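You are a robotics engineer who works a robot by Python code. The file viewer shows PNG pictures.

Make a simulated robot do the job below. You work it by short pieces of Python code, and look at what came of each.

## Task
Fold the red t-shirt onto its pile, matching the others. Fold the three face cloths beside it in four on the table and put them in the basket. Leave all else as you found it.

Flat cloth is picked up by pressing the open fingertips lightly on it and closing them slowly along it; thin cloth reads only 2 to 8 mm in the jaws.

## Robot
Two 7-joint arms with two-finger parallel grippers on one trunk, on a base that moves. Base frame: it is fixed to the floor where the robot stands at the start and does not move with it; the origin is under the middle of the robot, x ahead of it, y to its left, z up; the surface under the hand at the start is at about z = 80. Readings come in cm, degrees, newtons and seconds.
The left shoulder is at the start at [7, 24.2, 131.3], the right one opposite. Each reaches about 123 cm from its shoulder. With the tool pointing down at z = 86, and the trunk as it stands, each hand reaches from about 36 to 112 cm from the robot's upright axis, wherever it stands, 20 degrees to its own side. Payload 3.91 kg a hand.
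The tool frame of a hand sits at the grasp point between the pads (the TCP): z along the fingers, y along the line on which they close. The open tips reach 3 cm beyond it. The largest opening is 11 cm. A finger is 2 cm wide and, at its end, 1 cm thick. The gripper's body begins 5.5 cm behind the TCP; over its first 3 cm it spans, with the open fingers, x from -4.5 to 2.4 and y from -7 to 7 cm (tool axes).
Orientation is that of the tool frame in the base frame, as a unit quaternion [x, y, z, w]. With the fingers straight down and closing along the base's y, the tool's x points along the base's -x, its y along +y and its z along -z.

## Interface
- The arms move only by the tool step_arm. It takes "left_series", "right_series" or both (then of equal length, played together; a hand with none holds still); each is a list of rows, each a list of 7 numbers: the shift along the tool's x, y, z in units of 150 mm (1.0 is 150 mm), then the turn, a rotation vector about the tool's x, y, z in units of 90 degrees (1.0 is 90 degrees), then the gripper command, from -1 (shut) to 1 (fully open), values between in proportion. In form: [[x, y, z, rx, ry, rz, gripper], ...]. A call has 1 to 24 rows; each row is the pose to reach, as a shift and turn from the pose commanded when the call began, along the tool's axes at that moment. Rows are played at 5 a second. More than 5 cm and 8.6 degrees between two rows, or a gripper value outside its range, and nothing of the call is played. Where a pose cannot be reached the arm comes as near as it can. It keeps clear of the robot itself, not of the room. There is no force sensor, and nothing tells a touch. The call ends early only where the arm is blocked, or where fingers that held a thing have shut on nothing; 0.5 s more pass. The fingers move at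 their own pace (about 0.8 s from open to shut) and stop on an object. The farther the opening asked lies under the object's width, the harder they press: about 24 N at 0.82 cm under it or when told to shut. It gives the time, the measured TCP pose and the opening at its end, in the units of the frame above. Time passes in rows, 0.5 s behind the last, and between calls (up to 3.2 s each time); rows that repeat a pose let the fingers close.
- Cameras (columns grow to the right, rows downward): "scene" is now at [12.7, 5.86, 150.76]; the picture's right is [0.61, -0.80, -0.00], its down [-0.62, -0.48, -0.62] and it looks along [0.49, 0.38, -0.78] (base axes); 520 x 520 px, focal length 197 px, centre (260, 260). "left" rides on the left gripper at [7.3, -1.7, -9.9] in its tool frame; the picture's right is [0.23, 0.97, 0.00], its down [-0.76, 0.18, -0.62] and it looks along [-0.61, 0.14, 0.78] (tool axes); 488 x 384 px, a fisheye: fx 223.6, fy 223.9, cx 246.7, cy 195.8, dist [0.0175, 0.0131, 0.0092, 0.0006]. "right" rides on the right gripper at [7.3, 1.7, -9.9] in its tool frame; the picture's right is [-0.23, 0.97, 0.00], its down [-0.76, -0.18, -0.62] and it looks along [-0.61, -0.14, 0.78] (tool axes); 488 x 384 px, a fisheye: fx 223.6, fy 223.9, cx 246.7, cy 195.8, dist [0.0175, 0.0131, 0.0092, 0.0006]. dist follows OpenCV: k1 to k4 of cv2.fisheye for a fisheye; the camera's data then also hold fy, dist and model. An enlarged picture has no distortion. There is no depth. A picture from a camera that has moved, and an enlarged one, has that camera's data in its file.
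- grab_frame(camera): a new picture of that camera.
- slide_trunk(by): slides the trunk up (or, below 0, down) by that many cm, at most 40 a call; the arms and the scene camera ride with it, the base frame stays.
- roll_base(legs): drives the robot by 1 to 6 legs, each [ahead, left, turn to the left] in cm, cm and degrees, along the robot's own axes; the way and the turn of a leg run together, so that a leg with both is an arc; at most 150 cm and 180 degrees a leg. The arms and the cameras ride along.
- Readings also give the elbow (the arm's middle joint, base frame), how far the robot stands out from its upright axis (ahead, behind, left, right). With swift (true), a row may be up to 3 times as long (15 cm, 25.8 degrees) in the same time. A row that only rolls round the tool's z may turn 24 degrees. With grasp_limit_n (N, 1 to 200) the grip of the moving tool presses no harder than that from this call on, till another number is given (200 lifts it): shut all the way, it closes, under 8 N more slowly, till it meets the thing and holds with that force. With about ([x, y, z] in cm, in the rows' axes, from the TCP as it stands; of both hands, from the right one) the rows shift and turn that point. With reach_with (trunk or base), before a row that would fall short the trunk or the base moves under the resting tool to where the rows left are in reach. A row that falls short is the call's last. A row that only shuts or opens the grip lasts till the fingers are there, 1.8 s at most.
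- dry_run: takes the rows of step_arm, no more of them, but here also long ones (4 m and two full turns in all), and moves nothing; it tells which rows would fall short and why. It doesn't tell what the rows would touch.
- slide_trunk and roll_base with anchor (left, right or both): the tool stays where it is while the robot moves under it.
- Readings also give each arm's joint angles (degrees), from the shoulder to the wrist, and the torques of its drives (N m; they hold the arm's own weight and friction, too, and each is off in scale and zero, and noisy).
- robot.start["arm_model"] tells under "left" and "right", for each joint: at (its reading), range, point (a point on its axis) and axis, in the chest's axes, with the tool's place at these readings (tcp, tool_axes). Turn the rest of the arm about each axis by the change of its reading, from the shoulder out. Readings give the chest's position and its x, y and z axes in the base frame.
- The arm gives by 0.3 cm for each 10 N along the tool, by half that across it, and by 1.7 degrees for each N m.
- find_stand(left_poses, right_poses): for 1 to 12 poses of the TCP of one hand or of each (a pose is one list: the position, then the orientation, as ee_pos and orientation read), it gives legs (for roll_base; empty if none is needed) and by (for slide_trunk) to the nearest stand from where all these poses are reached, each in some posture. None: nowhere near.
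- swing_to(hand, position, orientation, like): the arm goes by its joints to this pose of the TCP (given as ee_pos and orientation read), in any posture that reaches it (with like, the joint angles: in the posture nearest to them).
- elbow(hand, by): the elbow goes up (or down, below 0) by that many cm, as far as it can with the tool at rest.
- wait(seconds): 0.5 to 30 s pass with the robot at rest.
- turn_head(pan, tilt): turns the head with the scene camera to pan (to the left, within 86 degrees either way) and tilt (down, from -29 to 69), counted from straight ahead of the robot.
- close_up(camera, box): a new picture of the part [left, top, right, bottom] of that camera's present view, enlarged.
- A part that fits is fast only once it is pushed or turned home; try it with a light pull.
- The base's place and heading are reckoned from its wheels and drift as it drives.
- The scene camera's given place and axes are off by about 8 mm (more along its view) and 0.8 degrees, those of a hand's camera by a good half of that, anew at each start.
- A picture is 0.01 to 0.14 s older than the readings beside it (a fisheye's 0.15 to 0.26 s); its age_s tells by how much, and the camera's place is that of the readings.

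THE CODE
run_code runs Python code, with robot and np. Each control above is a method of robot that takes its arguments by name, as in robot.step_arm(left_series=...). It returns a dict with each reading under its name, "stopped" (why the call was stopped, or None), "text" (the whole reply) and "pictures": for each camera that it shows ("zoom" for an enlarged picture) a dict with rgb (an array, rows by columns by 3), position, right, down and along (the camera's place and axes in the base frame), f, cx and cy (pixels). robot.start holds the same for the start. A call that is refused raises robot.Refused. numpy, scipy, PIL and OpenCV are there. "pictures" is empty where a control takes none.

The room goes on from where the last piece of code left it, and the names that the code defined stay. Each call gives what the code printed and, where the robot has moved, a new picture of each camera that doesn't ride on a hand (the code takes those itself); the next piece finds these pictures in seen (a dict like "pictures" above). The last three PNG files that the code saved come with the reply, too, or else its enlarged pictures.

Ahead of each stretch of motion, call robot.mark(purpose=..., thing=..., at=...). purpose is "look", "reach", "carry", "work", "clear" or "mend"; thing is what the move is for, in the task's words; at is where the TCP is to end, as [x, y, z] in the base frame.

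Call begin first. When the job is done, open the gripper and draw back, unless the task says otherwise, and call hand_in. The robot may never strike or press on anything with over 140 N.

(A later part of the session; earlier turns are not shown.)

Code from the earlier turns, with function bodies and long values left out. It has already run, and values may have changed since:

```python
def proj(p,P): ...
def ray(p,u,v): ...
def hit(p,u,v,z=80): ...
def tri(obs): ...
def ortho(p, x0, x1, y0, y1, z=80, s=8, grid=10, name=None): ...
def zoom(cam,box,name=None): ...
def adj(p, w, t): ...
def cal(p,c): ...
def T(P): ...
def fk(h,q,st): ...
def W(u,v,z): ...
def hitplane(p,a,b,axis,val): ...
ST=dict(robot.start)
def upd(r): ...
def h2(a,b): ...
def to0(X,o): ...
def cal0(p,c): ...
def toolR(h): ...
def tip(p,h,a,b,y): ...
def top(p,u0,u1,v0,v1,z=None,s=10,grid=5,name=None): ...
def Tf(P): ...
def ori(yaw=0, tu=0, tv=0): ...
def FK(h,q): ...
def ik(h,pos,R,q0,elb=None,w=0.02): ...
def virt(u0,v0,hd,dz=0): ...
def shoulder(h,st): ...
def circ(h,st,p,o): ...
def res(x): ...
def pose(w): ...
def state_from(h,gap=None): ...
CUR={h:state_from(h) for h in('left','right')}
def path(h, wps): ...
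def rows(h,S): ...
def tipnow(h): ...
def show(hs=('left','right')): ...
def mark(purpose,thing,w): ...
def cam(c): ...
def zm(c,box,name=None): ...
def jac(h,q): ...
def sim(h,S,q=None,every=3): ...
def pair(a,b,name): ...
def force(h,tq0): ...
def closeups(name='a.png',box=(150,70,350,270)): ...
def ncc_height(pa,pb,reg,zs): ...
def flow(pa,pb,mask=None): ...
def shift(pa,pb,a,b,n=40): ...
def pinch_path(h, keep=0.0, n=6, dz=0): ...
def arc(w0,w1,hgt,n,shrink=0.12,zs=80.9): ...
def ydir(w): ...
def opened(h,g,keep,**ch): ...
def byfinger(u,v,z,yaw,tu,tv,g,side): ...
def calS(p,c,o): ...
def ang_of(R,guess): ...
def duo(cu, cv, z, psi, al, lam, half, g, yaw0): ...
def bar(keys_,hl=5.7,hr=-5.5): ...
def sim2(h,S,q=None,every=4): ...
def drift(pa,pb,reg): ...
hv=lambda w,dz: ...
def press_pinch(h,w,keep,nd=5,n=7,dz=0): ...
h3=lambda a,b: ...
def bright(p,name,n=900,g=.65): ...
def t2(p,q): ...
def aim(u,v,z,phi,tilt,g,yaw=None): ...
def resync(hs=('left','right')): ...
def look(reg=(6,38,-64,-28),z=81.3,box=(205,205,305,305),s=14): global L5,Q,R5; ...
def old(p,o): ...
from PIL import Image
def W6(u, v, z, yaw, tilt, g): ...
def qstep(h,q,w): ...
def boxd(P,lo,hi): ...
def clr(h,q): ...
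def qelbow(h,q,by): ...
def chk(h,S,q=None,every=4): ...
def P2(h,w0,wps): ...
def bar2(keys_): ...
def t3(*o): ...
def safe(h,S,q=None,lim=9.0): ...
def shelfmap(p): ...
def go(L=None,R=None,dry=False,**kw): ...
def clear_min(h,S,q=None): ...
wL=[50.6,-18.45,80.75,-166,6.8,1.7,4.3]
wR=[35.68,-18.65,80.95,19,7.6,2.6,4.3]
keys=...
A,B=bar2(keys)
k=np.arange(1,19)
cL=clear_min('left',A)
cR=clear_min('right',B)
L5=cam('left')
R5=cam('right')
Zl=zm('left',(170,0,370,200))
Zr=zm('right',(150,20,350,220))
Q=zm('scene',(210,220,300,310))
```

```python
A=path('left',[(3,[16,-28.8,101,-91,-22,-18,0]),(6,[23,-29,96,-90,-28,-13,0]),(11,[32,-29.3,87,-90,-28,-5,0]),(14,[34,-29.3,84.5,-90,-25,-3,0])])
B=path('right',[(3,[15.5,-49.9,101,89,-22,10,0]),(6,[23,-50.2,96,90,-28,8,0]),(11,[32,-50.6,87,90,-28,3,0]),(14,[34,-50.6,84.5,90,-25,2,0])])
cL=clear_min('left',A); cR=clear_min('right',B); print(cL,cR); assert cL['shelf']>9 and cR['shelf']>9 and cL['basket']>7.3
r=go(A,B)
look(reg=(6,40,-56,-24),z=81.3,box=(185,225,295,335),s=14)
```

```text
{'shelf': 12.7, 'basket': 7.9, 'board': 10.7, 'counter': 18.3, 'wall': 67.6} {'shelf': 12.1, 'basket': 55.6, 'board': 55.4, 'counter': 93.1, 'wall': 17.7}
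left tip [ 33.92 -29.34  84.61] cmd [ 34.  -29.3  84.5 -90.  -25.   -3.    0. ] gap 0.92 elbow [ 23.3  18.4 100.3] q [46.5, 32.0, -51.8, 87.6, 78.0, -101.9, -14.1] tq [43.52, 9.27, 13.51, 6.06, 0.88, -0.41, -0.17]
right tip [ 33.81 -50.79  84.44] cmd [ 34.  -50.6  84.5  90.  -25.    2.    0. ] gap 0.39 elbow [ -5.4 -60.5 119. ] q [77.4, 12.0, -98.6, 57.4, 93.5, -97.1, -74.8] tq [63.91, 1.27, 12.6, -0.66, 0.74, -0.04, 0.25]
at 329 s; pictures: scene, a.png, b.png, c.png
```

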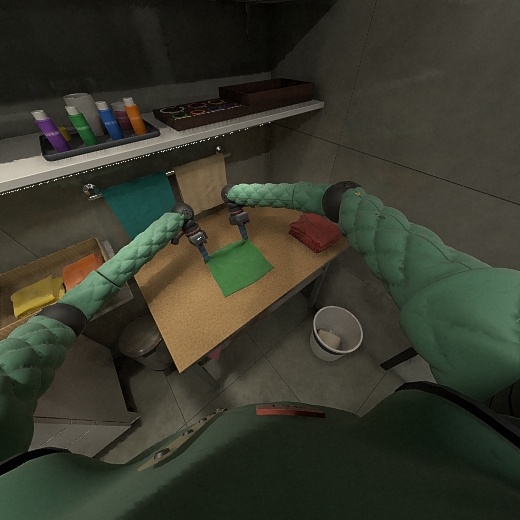

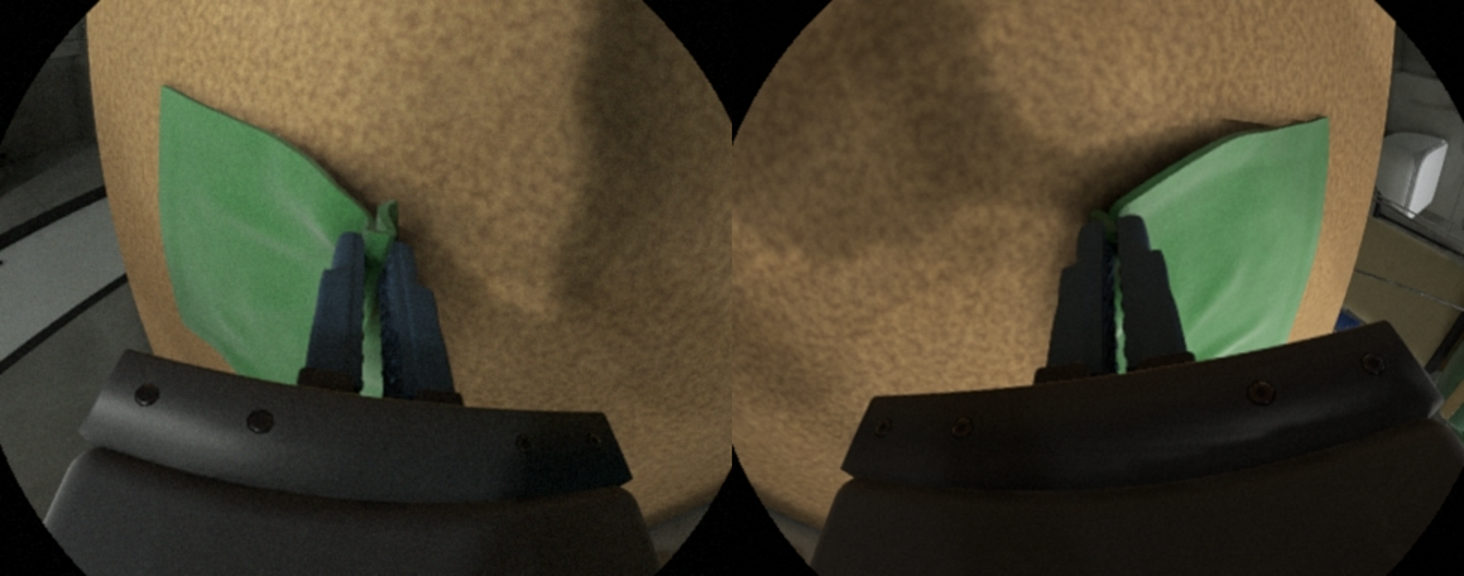

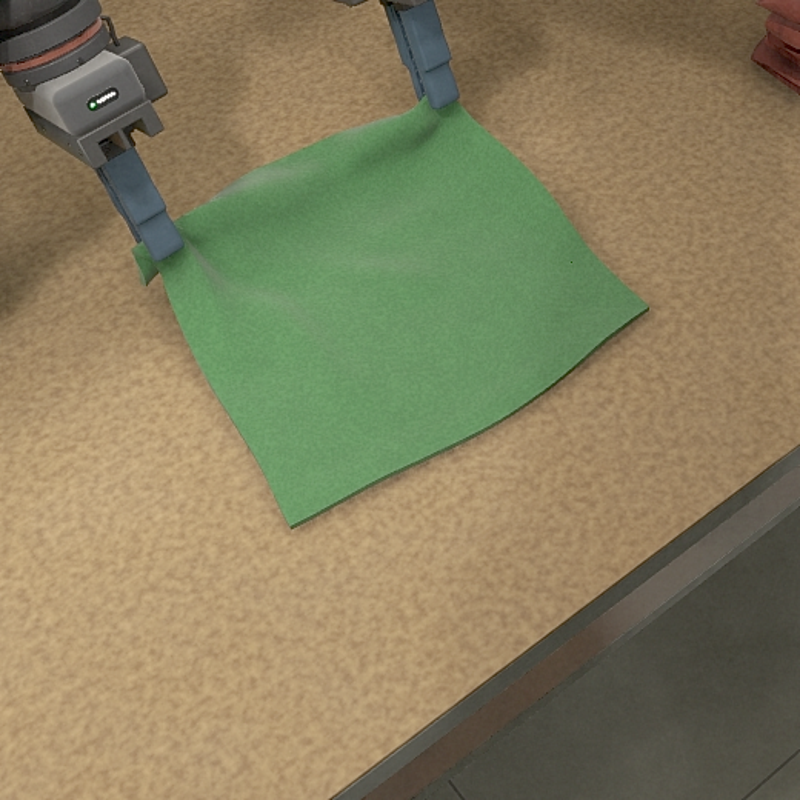

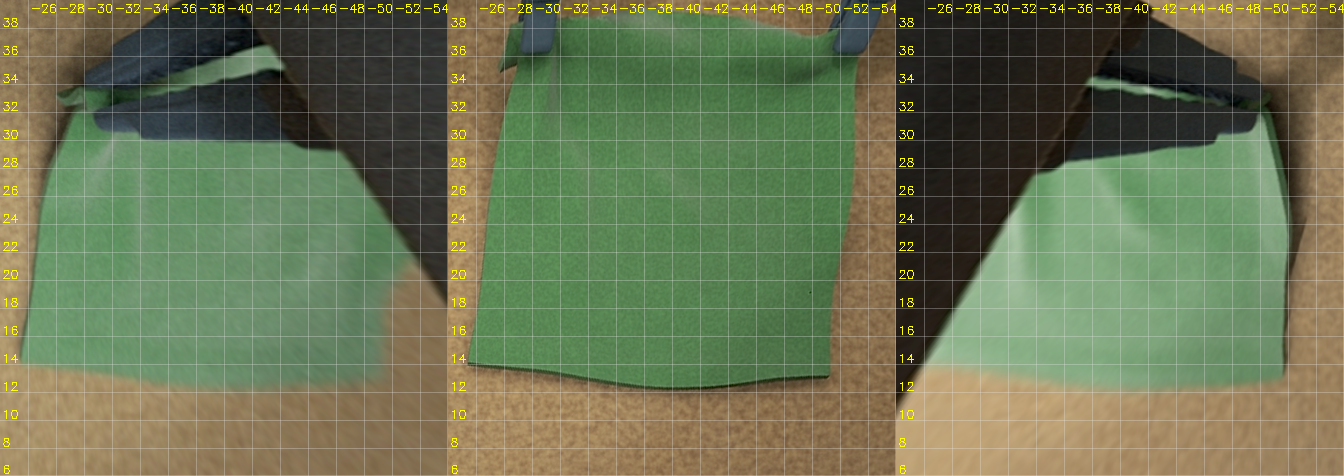

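```python
eL=[18.5,-27.6,82.8,-92,40,0,0]; eR=[16.5,-49.85,82.7,88,40,0,0]
mark('work','green face cloth',eL)
A=arc(CUR['left'],eL,5.4,15); B=arc(CUR['right'],eR,5.8,15)
cL=clear_min('left',A); cR=clear_min('right',B); print(cL,cR); assert cL['shelf']>9 and cR['shelf']>9 and cL['basket']>7.3
r=go(A,B)
look(reg=(6,32,-54,-22),z=81.5,box=(190,230,290,330),s=14)
```

```text
{'shelf': 19.9, 'basket': 8.3, 'board': 11.6, 'counter': 20.8, 'wall': 67.6} {'shelf': 19.4, 'basket': 55.7, 'board': 55.7, 'counter': 91.2, 'wall': 16.7}
left tip [ 18.44 -27.64  82.97] cmd [ 18.5 -27.6  82.8 -92.   40.    0.    0. ] gap 0.58 elbow [22.2 19.5 98.8] q [46.1, 33.1, -81.3, 120.7, 12.1, -108.7, 14.5] tq [32.68, 5.67, 12.41, 6.67, -0.17, -0.49, -0.17]
right tip [ 16.35 -50.08  82.65] cmd [ 16.5  -49.85  82.7   88.    40.     0.     0.  ] gap 0.37 elbow [-37.3 -77.4 113.5] q [62.9, 49.4, -94.7, 115.6, 28.1, -47.6, -31.5] tq [41.82, 10.33, 13.82, 5.19, 0.22, 0.77, 0.25]
at 333 s; pictures: scene, a.png, b.png, c.png
```

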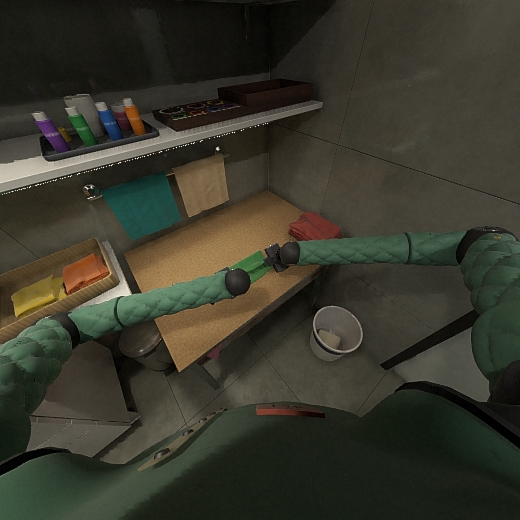

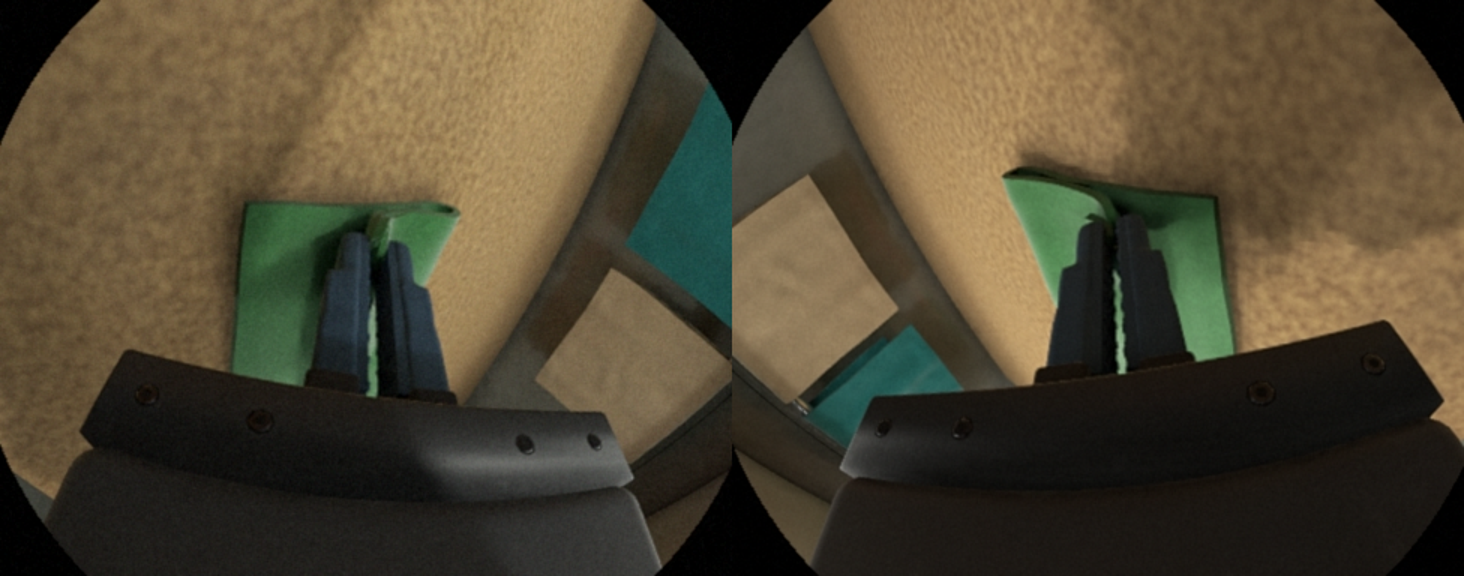

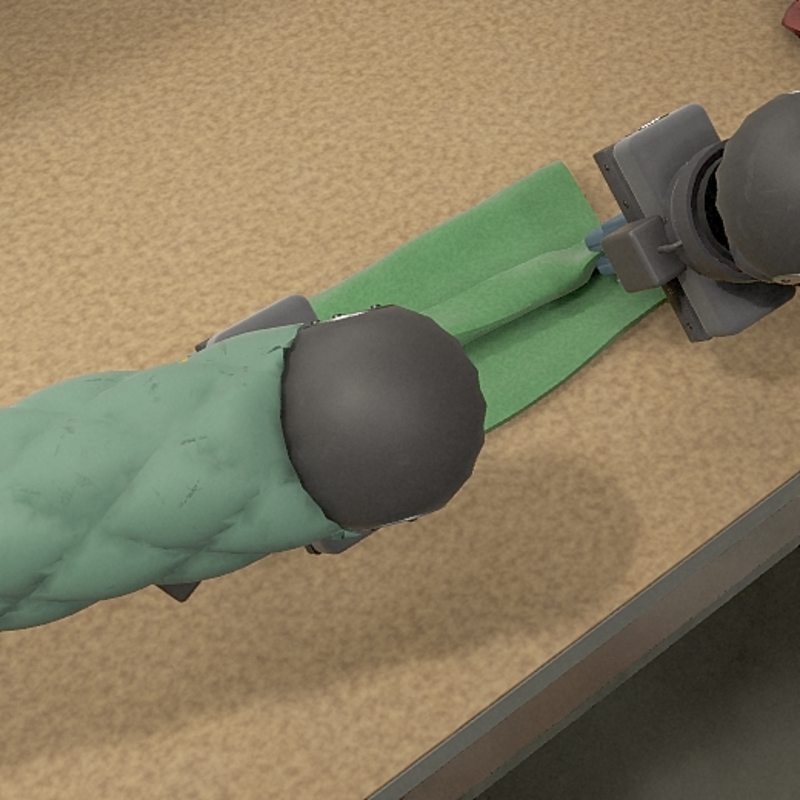

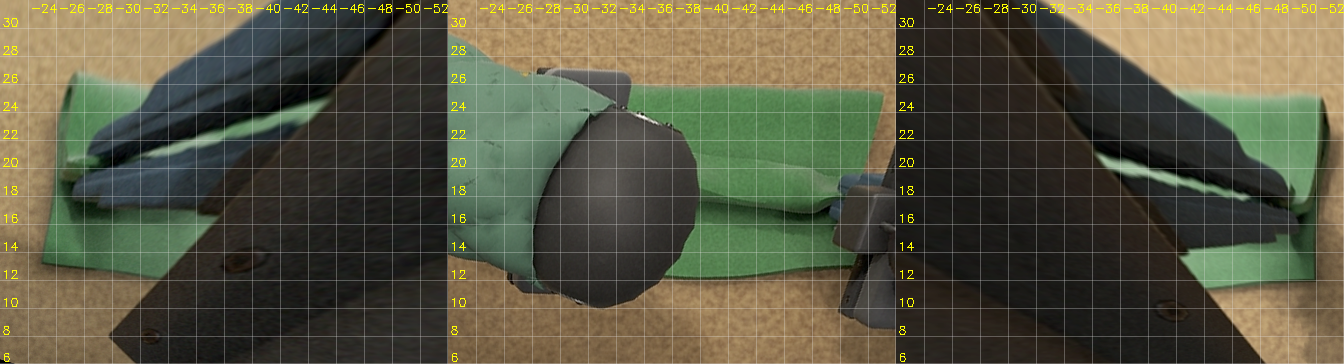

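```python
mark('clear','green face cloth',[9.5,-27,86.5,-82,22,0,4])
hov=[19.5,-26.8,88,-5,0,-4,4.4]
A=path('left',[(3,[19.4,-27.6,83.7,-92,38,0,3.6]),(9,[11.5,-27.6,83.3,-92,30,0,3.6]),(12,[9.5,-26.8,86.5,-82,22,0,4]),(18,[14,-25.5,89,-41,10,-3,4.4]),(24,hov)])
B=path('right',[(3,[17.4,-49.85,83.6,88,38,0,3.6]),(9,[10,-49.85,83.3,88,30,0,3.6]),(12,[6.5,-51,86.5,80,25,0,4]),(22,[-1,-55,96,35,20,0,4.2]),(24,[-1,-55,96,35,20,0,4.2])])
print(rows('left',A)[1:],rows('right',B)[1:])
cL=clear_min('left',A); cR=clear_min('right',B); print(cL,cR); assert cL['shelf']>9 and cR['wall']>12 and cL['basket']>7.3
r=go(A[:12],B[:12],quiet=True)
assert not r['stopped']
mark('reach','green face cloth',[19.8,-28,81,-5,0,-4,4.4])
r=go(A[12:],B[12:])
look(reg=(6,32,-56,-22),z=81.6,box=(190,230,290,330),s=14)
```

```text
(np.float64(1.737614287522534), np.float64(8.042349901832466)) (np.float64(1.8281744851726618), np.float64(6.079187767962936))
{'shelf': 24.3, 'basket': 14.4, 'board': 11.8, 'counter': 18.6, 'wall': 68.2} {'shelf': 40.3, 'basket': 62.6, 'board': 59.2, 'counter': 91.2, 'wall': 13.9}
left tip [ 19.49 -26.89  88.16] cmd [ 19.5 -26.8  88.   -5.   -0.   -4.    4.4] gap 4.52 elbow [20.4 23.6 97.5] q [39.8, 35.8, -55.2, 118.0, 54.1, -102.9, 90.5] tq [34.27, 9.54, 12.26, 6.02, 0.35, -0.22, -0.15]
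right tip [ -1.18 -55.2   95.88] cmd [ -1.  -55.   96.   35.   20.    0.    4.2] gap 4.01 elbow [-51.7 -80.3 123.4] q [71.0, 67.5, -88.6, 133.0, 60.7, -66.7, 3.4] tq [32.92, 10.97, 13.02, 3.29, 0.37, 0.62, 0.26]
at 338 s; pictures: scene, a.png, b.png, c.png
```

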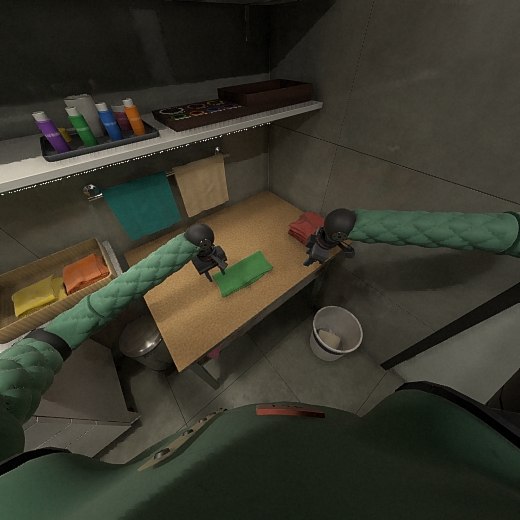

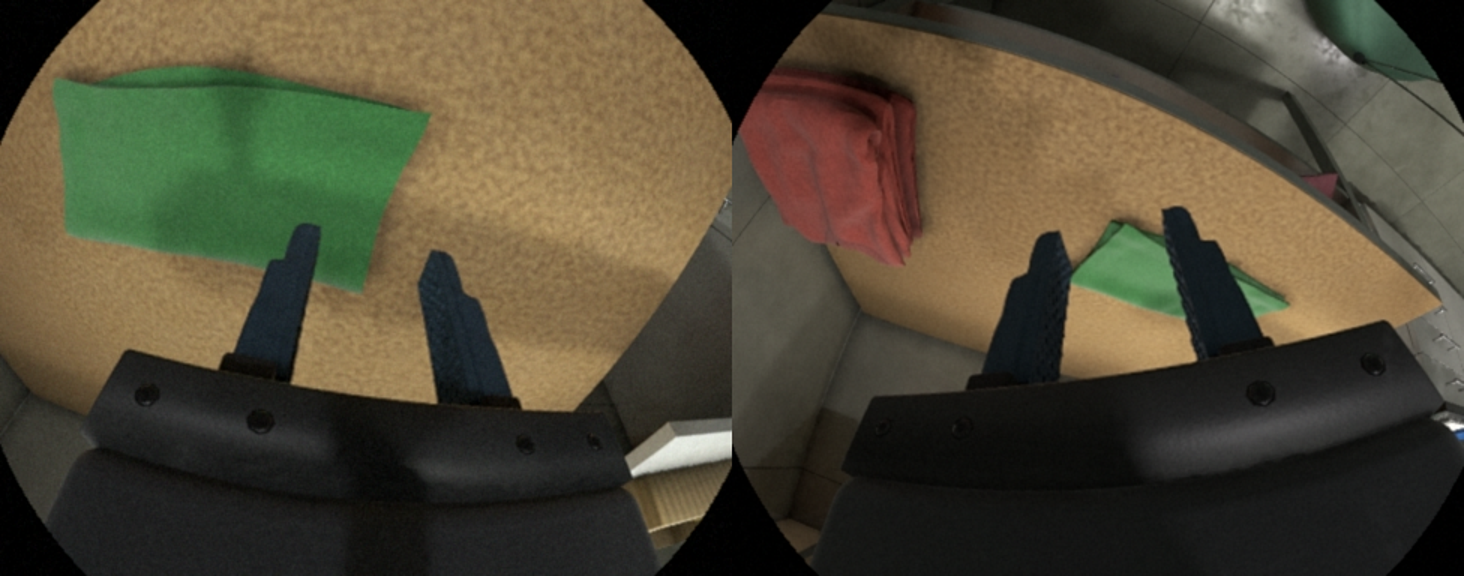

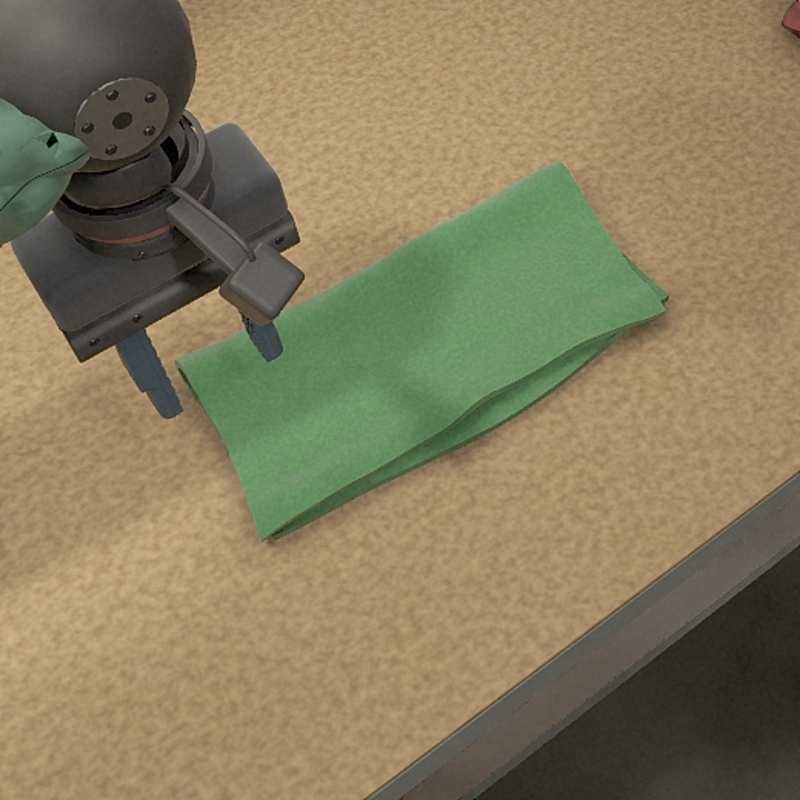

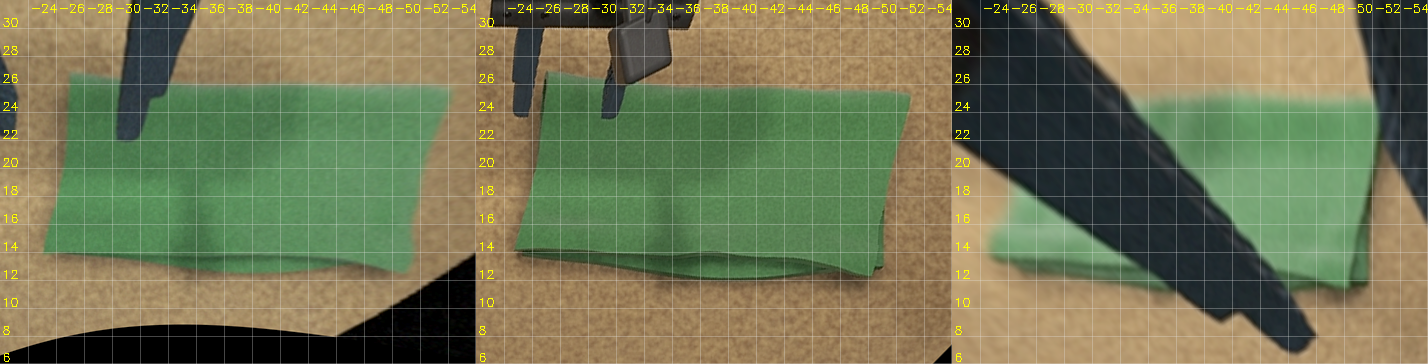

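```python
Zl=zm('left',(150,40,330,220))
Image.fromarray(np.hstack([top(p,11,29,-34,-22,z=81.6,s=36,grid=1) for p in (Zl,Q)])).save('c.png')
w=[20.0,-28.0,80.9,-8,0,-4,4.4]
S=press_pinch('left',w,-1,nd=6); S[-8:,5]=np.r_[np.linspace(-4,-8,8)[1:],-8]
r=go(S)
Zl=zm('left',(150,70,350,270)); bright(Zl,'a.png',700); Q=zm('scene',(198,250,258,310)); bright(Q,'b.png',700)
```

```text
left tip [ 19.72 -29.98  81.27] cmd [ 19.72 -29.98  81.04  -8.     0.    -8.     0.  ] gap 0.77 elbow [18.4 22.7 95. ] q [36.9, 33.7, -57.4, 112.4, 48.7, -94.2, 84.5] tq [32.99, 8.17, 11.88, 6.55, 0.37, 0.13, -0.14]
at 341 s; pictures: scene, c.png, a.png, b.png
```

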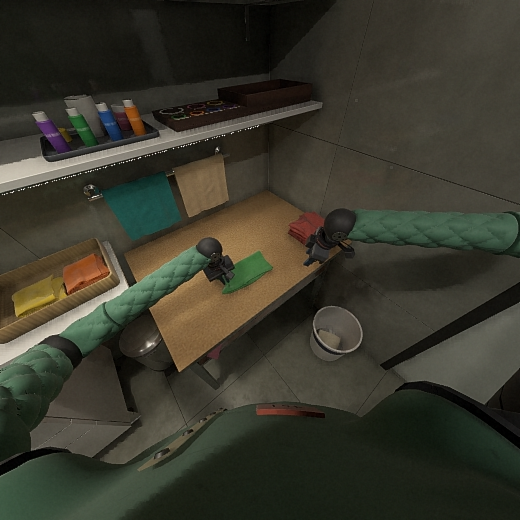

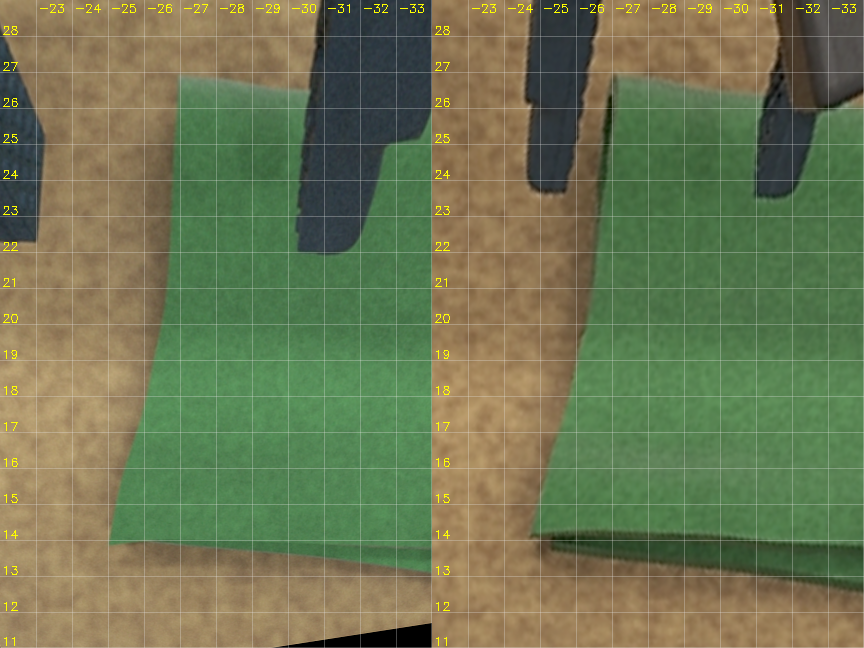

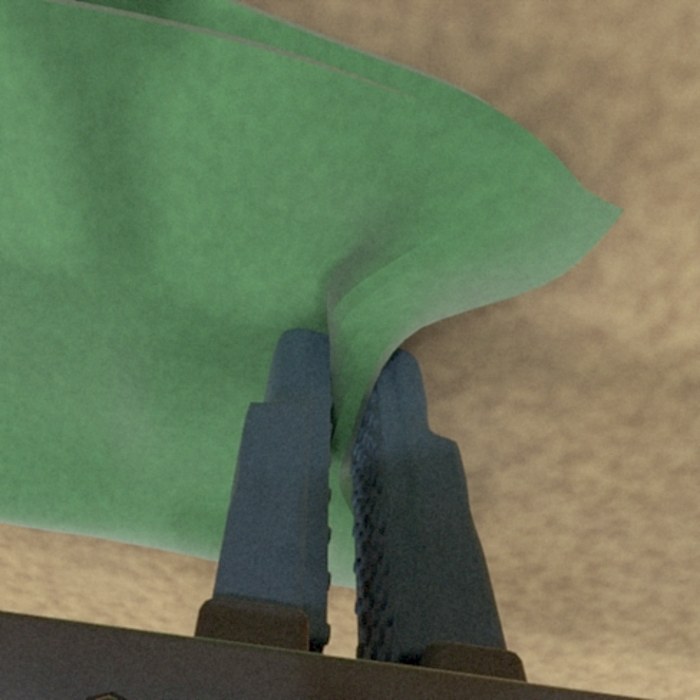

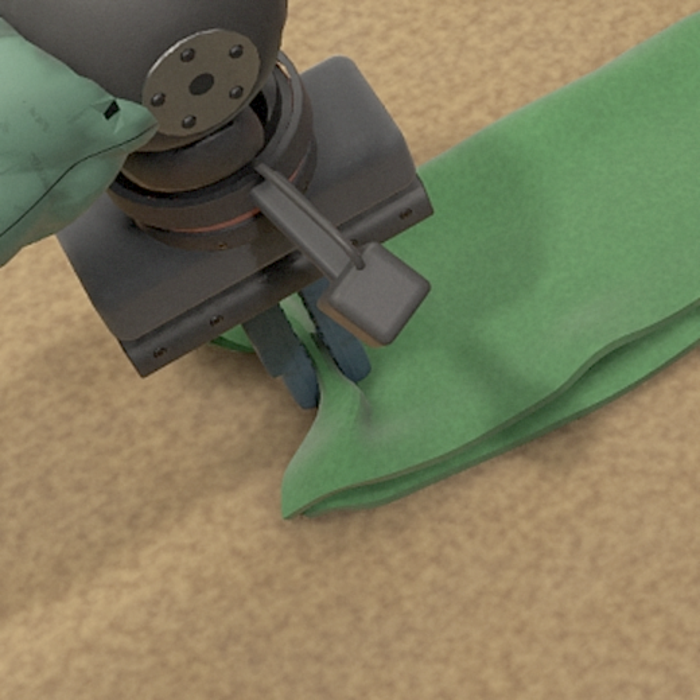

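```python
e2=[18.6,-48.6,83.3,-5,0,40,0]
mark('work','green face cloth',e2)
A2=arc(CUR['left'],e2,6.3,15)
qL=chk('left',A2,every=5)
r=go(A2[:5])
Zl=zm('left',(110,20,390,300)); bright(Zl,'a.png',700); Q=zm('scene',(200,240,270,310)); bright(Q,'b.png',700)
```

```text
left 5 [  46.   25.  -60.  105.   53. -111.   89.] err 0.0 elb [20.7 11.4 97.4] wr [ 18.6 -37.5 108. ]
   left 10 [  64.   12.  -81.   84.   70. -115.   96.] err 0.0 elb [ 24.2  -4.3 108.6] wr [ 18.1 -53.9 107. ]
   left 15 [  71.    1.  -97.   65.   81. -115.   93.] err 0.0 elb [ 20.7 -15.  113.4] wr [ 17.8 -63.1  99.9]
  clearance (axis to thing, row): {'shelf': (20.3, 14), 'basket': (14.1, 7), 'board': (11.7, 4), 'counter': (19.8, 1), 'wall': (31.9, 15)}
left tip [ 19.41 -34.52  86.23] cmd [ 19.45 -34.51  86.15  -7.09   0.     6.58   0.  ] gap 0.71 elbow [ 24.   13.  101.1] q [51.0, 27.4, -67.8, 105.9, 58.1, -106.7, 92.9] tq [40.66, 3.67, 14.17, 4.96, 0.35, -0.45, -0.15]
at 343 s; pictures: scene, a.png, b.png
```

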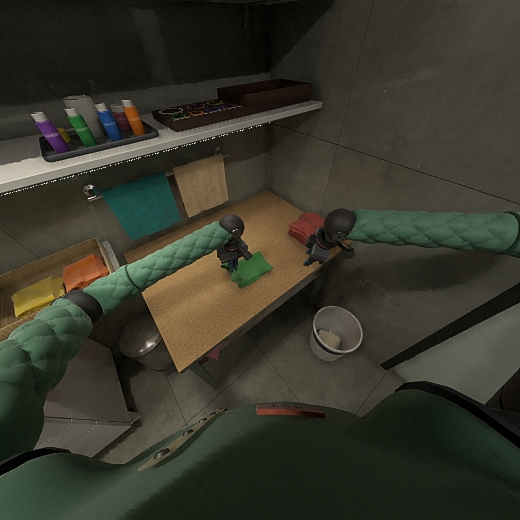

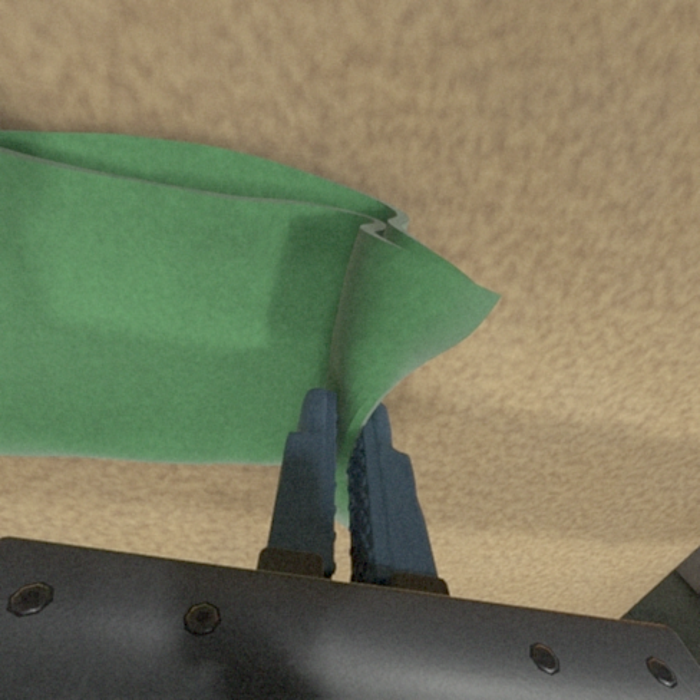

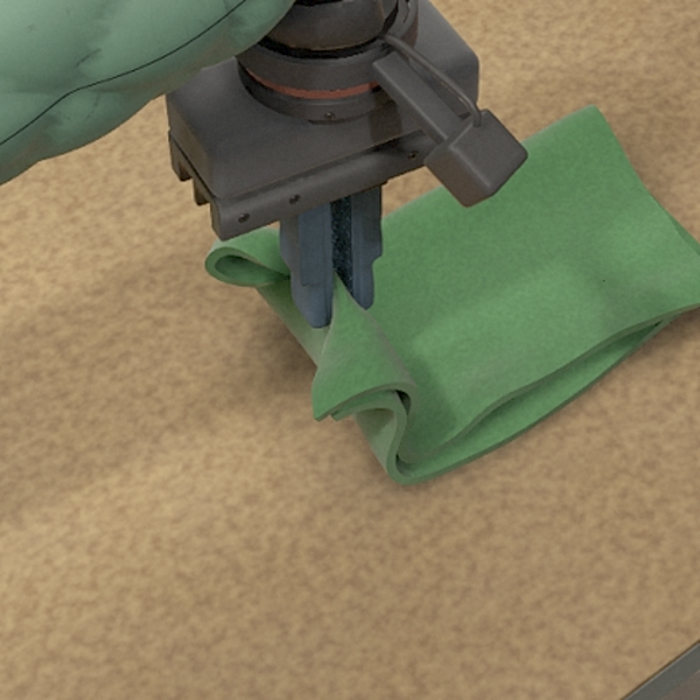

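```python
r=go(A2[5:])
Q=zm('scene',(232,240,282,290)); L5=cam('left'); R5=cam('right'); Zl=zm('left',(180,30,380,230)); Zr=zm('right',(235,120,335,220))
Image.fromarray(np.clip(255*(np.hstack([Zl['rgb'],Zr['rgb']])/255.)**.7,0,255).astype(np.uint8)).resize((1464,732),Image.BICUBIC).save('a.png'); bright(Q,'b.png',800)
Image.fromarray(np.hstack([top(p,6,30,-58,-34,z=81.7,s=18,grid=2) for p in (L5,Q,R5)])).save('c.png')
```

```text
left tip [ 18.55 -48.57  83.35] cmd [ 18.6 -48.6  83.3  -5.    0.   40.    0. ] gap 0.68 elbow [ 22.7 -14.9 118.5] q [77.7, 0.9, -107.3, 67.3, 91.3, -108.4, 95.1] tq [51.37, -3.77, 14.22, -3.48, 0.47, -1.05, -0.13]
at 346 s; pictures: scene, a.png, b.png, c.png
```

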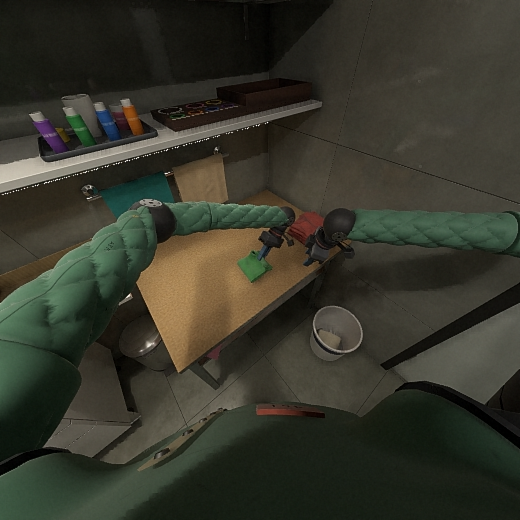

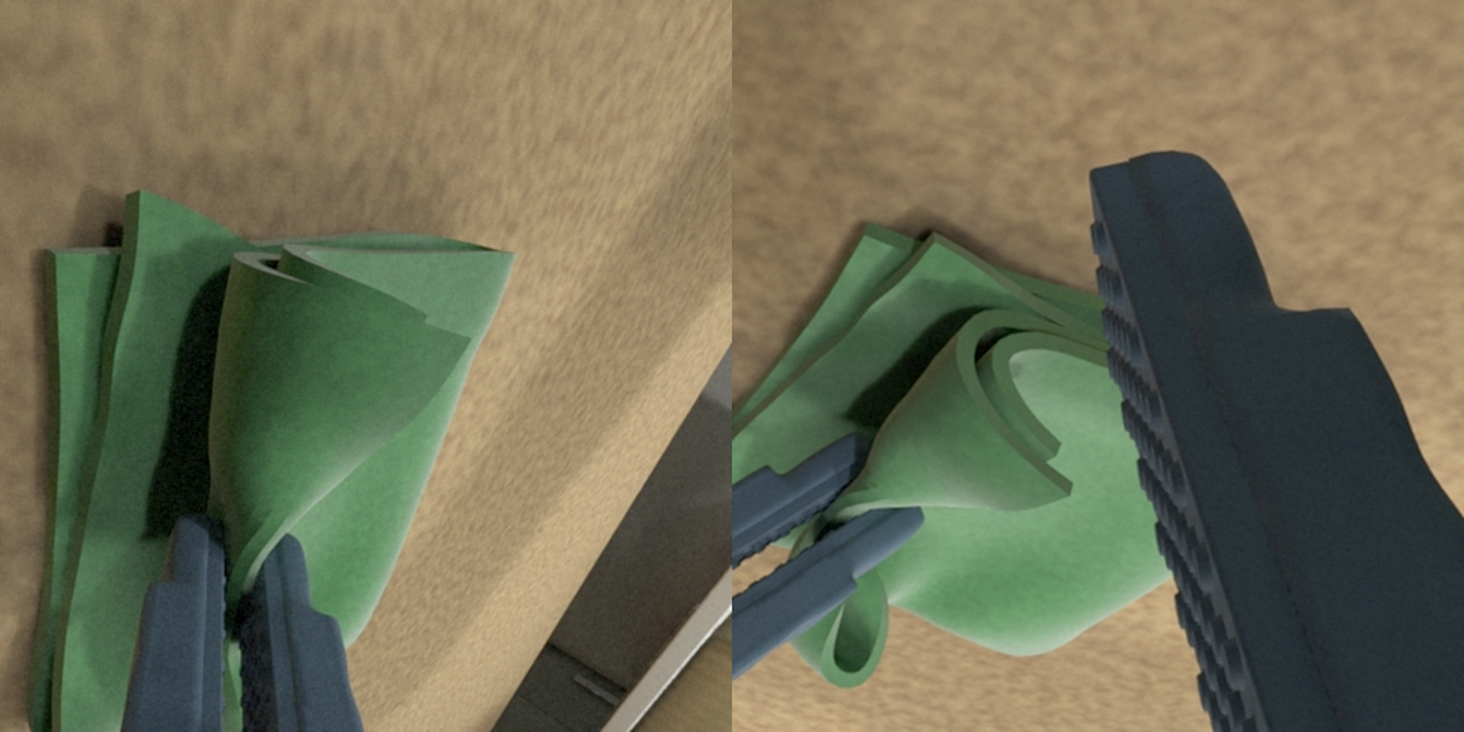

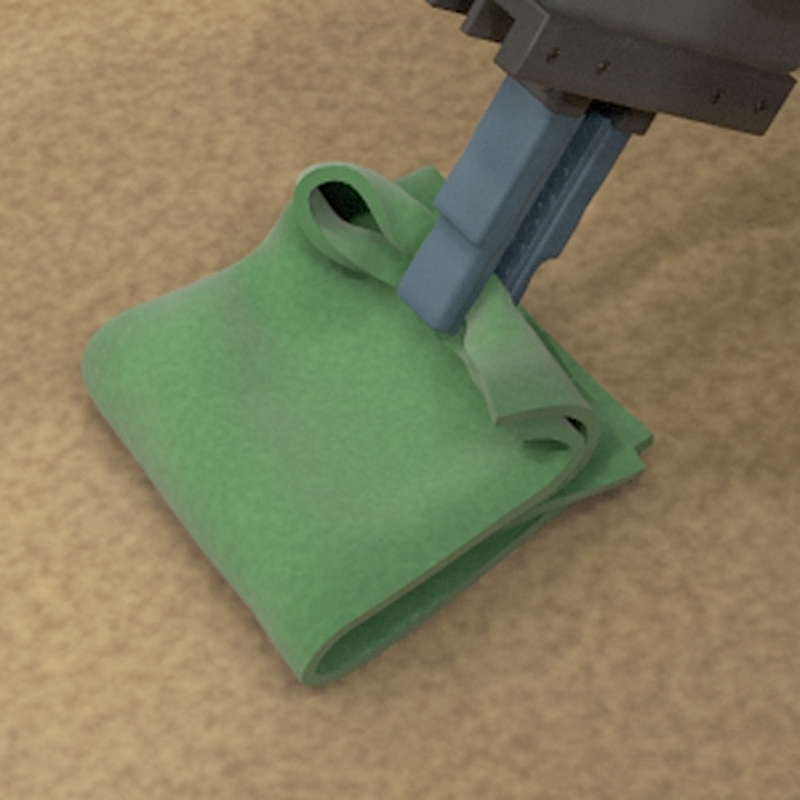

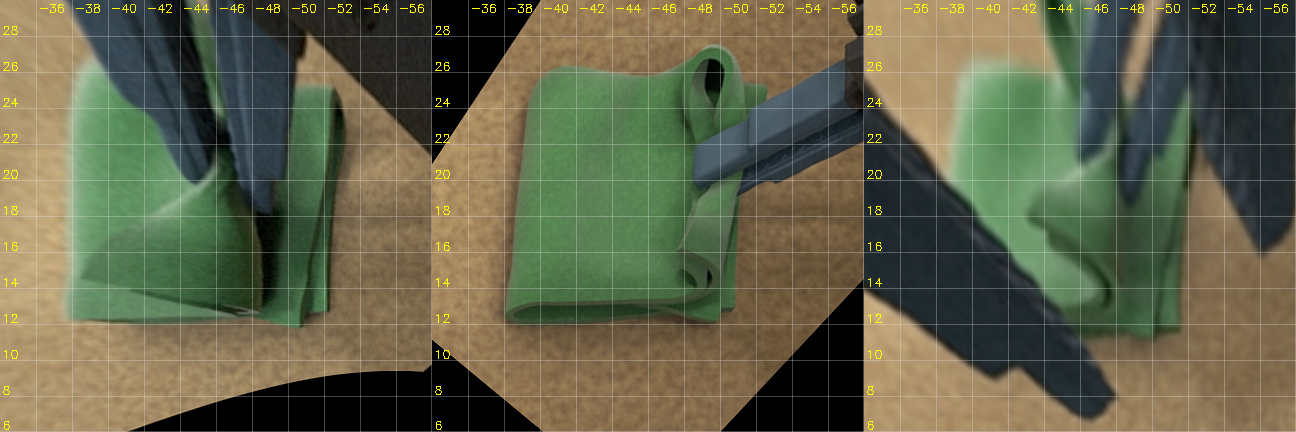

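```python
mark('clear','green face cloth',[18,-55.5,87.3,-5,0,17,4.6])
A=path('left',[(3,[18.7,-47.7,84.15,-5,0,38,3.6]),(9,[18.1,-55,84.0,-5,0,28,3.8]),(12,[18,-55.8,87.3,-5,0,18,4.6])])
qL=chk('left',A,every=3)
r=go(A)
q=qelbow('left',ST['left_joint angles'],-13); print(q.round(0),T(FK('left',q)[2][3]))
look(reg=(6,30,-58,-34),z=82.2,box=(228,238,288,298),s=18)
```

```text
left 3 [  78.    2. -106.   69.   91. -107.   95.] err 0.0 elb [ 22.9 -15.1 119. ] wr [ 17.9 -61.6 101.3]
   left 6 [  78.   -0. -105.   66.   90. -104.   94.] err 0.0 elb [ 21.8 -16.8 118.9] wr [ 17.6 -63.8 102.1]
   left 9 [  78.   -2. -104.   63.   89. -100.   93.] err 0.0 elb [ 20.7 -18.3 118.8] wr [ 17.3 -65.8 103.3]
   left 12 [  80.    3. -100.   72.   87.  -94.   96.] err 0.0 elb [ 23.4 -15.  120.7] wr [ 17.2 -63.  108.1]
  clearance (axis to thing, row): {'shelf': (13.0, 12), 'basket': (31.4, 3), 'board': (33.9, 3), 'counter': (53.0, 3), 'wall': (29.2, 9)}
left tip [ 17.97 -55.81  87.26] cmd [ 18.  -55.8  87.3  -5.    0.   18.    4.6] gap 4.61 elbow [ 24.1 -14.4 123.4] q [82.7, 2.3, -105.6, 72.4, 91.3, -90.1, 97.2] tq [52.59, -1.69, 15.36, -4.52, 0.43, -0.61, -0.09]
[  67.    3.  -81.   72.   68. -107.   94.] [ 21.1 -12.7 110.4]
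at 348 s; pictures: scene, a.png, b.png, c.png
```

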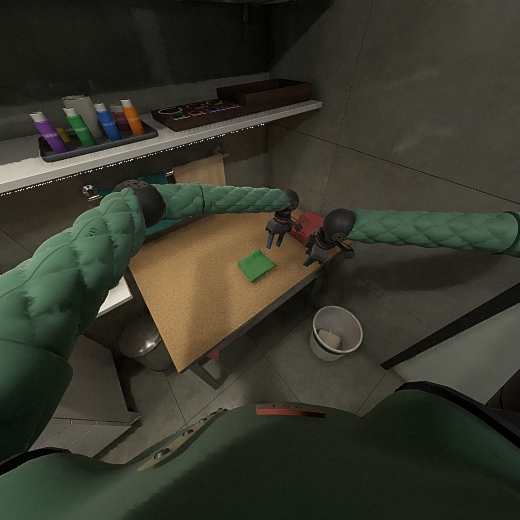

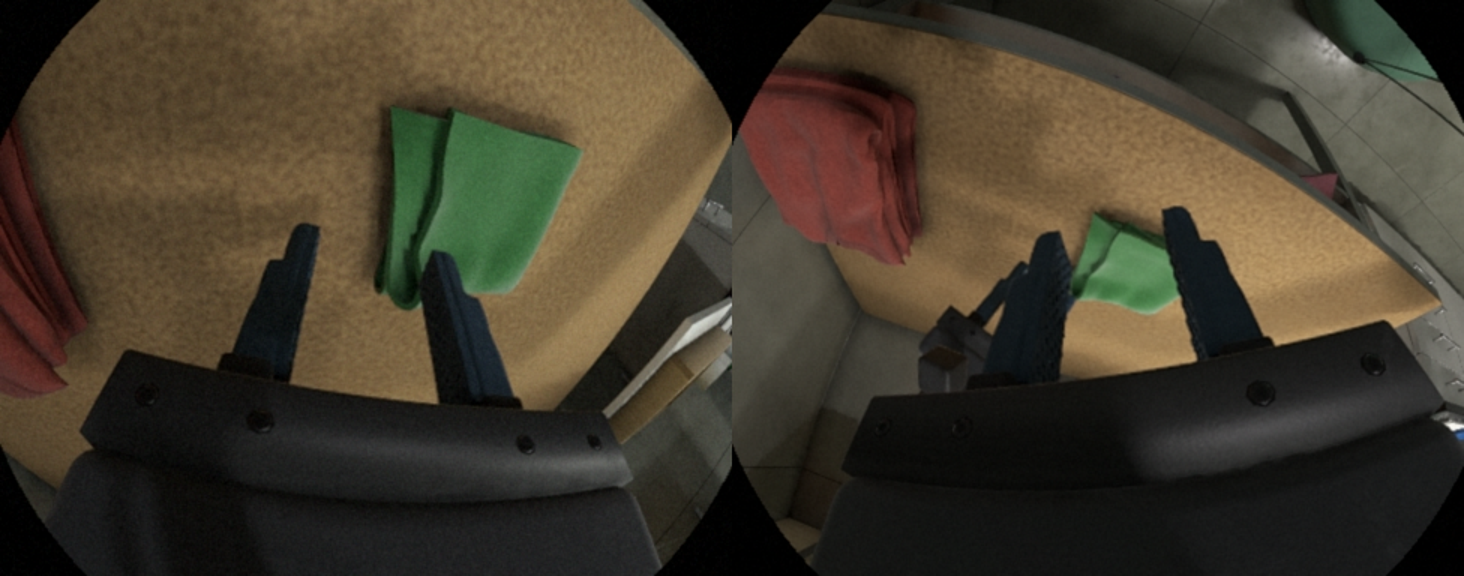

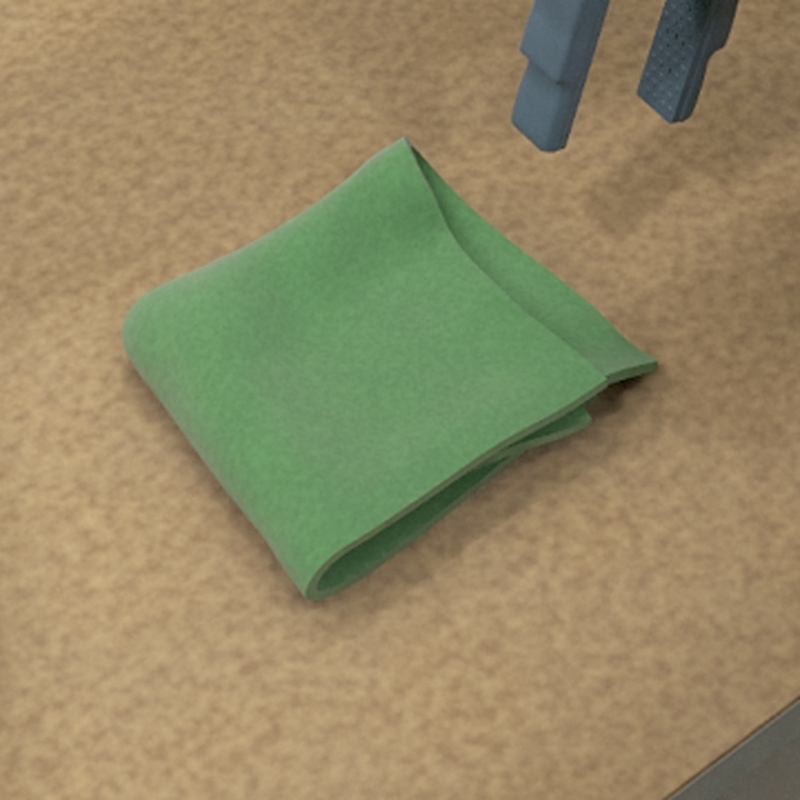

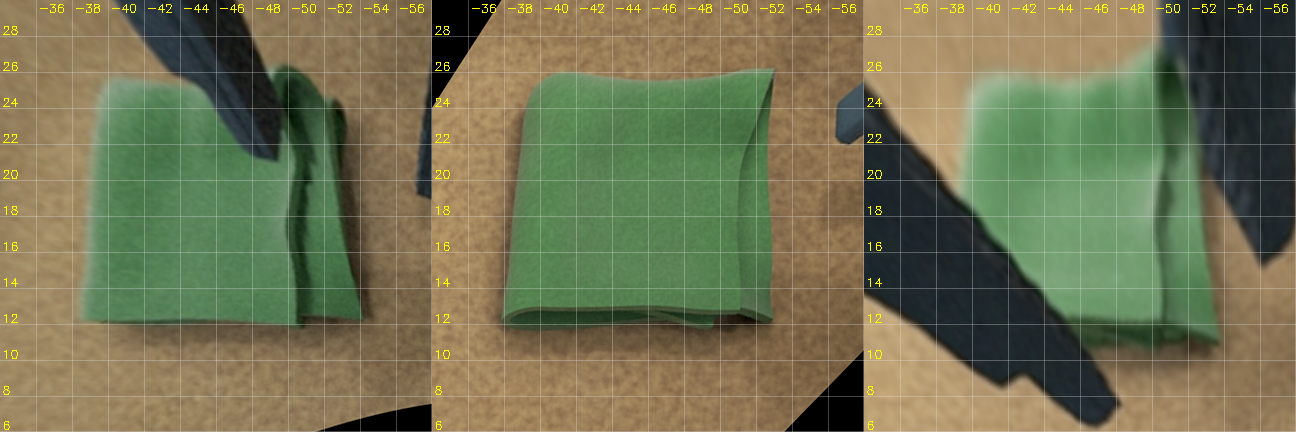

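```python
mark('reach','green face cloth',[18.7,-40.3,81.3,-5,0,-10,4.6])
upd(robot.elbow(hand='left',by=-17)); show(['left'])
A=path('left',[(4,[18.3,-48,87.8,-5,0,2,4.6]),(9,[18.7,-40.4,85.5,-5,0,-10,4.6])])
chk('left',A)
r=go(A)
Zl=zm('left',(120,40,380,300)); bright(Zl,'a.png',800); Q=zm('scene',(228,238,288,298))
Image.fromarray(np.hstack([top(p,9,29,-48,-34,z=81.9,s=32,grid=1) for p in (Zl,Q)])).save('c.png')
```

```text
left tip [ 17.94 -55.82  87.23] cmd [ 18.  -55.8  87.3  -5.    0.   18.    4.6] gap 4.61 elbow [ 19.2 -11.6 106.1] q [61.2, 2.0, -72.8, 72.3, 59.5, -112.5, 91.2] tq [49.12, -7.05, 13.07, 4.41, 0.42, -0.58, -0.1]
   left 4 [  55.   15.  -68.   93.   57. -103.   94.] err 0.0 elb [2.230e+01 1.000e-01 1.025e+02] wr [ 17.5 -49.2 109.8]
   left 8 [ 50.  25. -65. 105.  54. -94.  94.] err 0.0 elb [ 22.5  10.2 100. ] wr [ 17.8 -39.  108.1]
   left 9 [ 48.  27. -65. 106.  54. -91.  93.] err 0.0 elb [22.3 12.3 99.6] wr [ 17.9 -37.  107.3]
  clearance (axis to thing, row): {'shelf': (25.2, 4), 'basket': (14.1, 7), 'board': (12.1, 9), 'counter': (29.2, 9), 'wall': (35.7, 1)}
left tip [ 18.73 -40.47  85.59] cmd [ 18.7 -40.4  85.5  -5.    0.  -10.    4.6] gap 4.61 elbow [ 24.8  13.2 102.3] q [52.8, 28.2, -71.1, 106.3, 56.2, -88.2, 96.2] tq [41.03, 3.1, 14.58, 4.84, 0.42, -0.12, -0.09]
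at 352 s; pictures: scene, a.png, c.png
```

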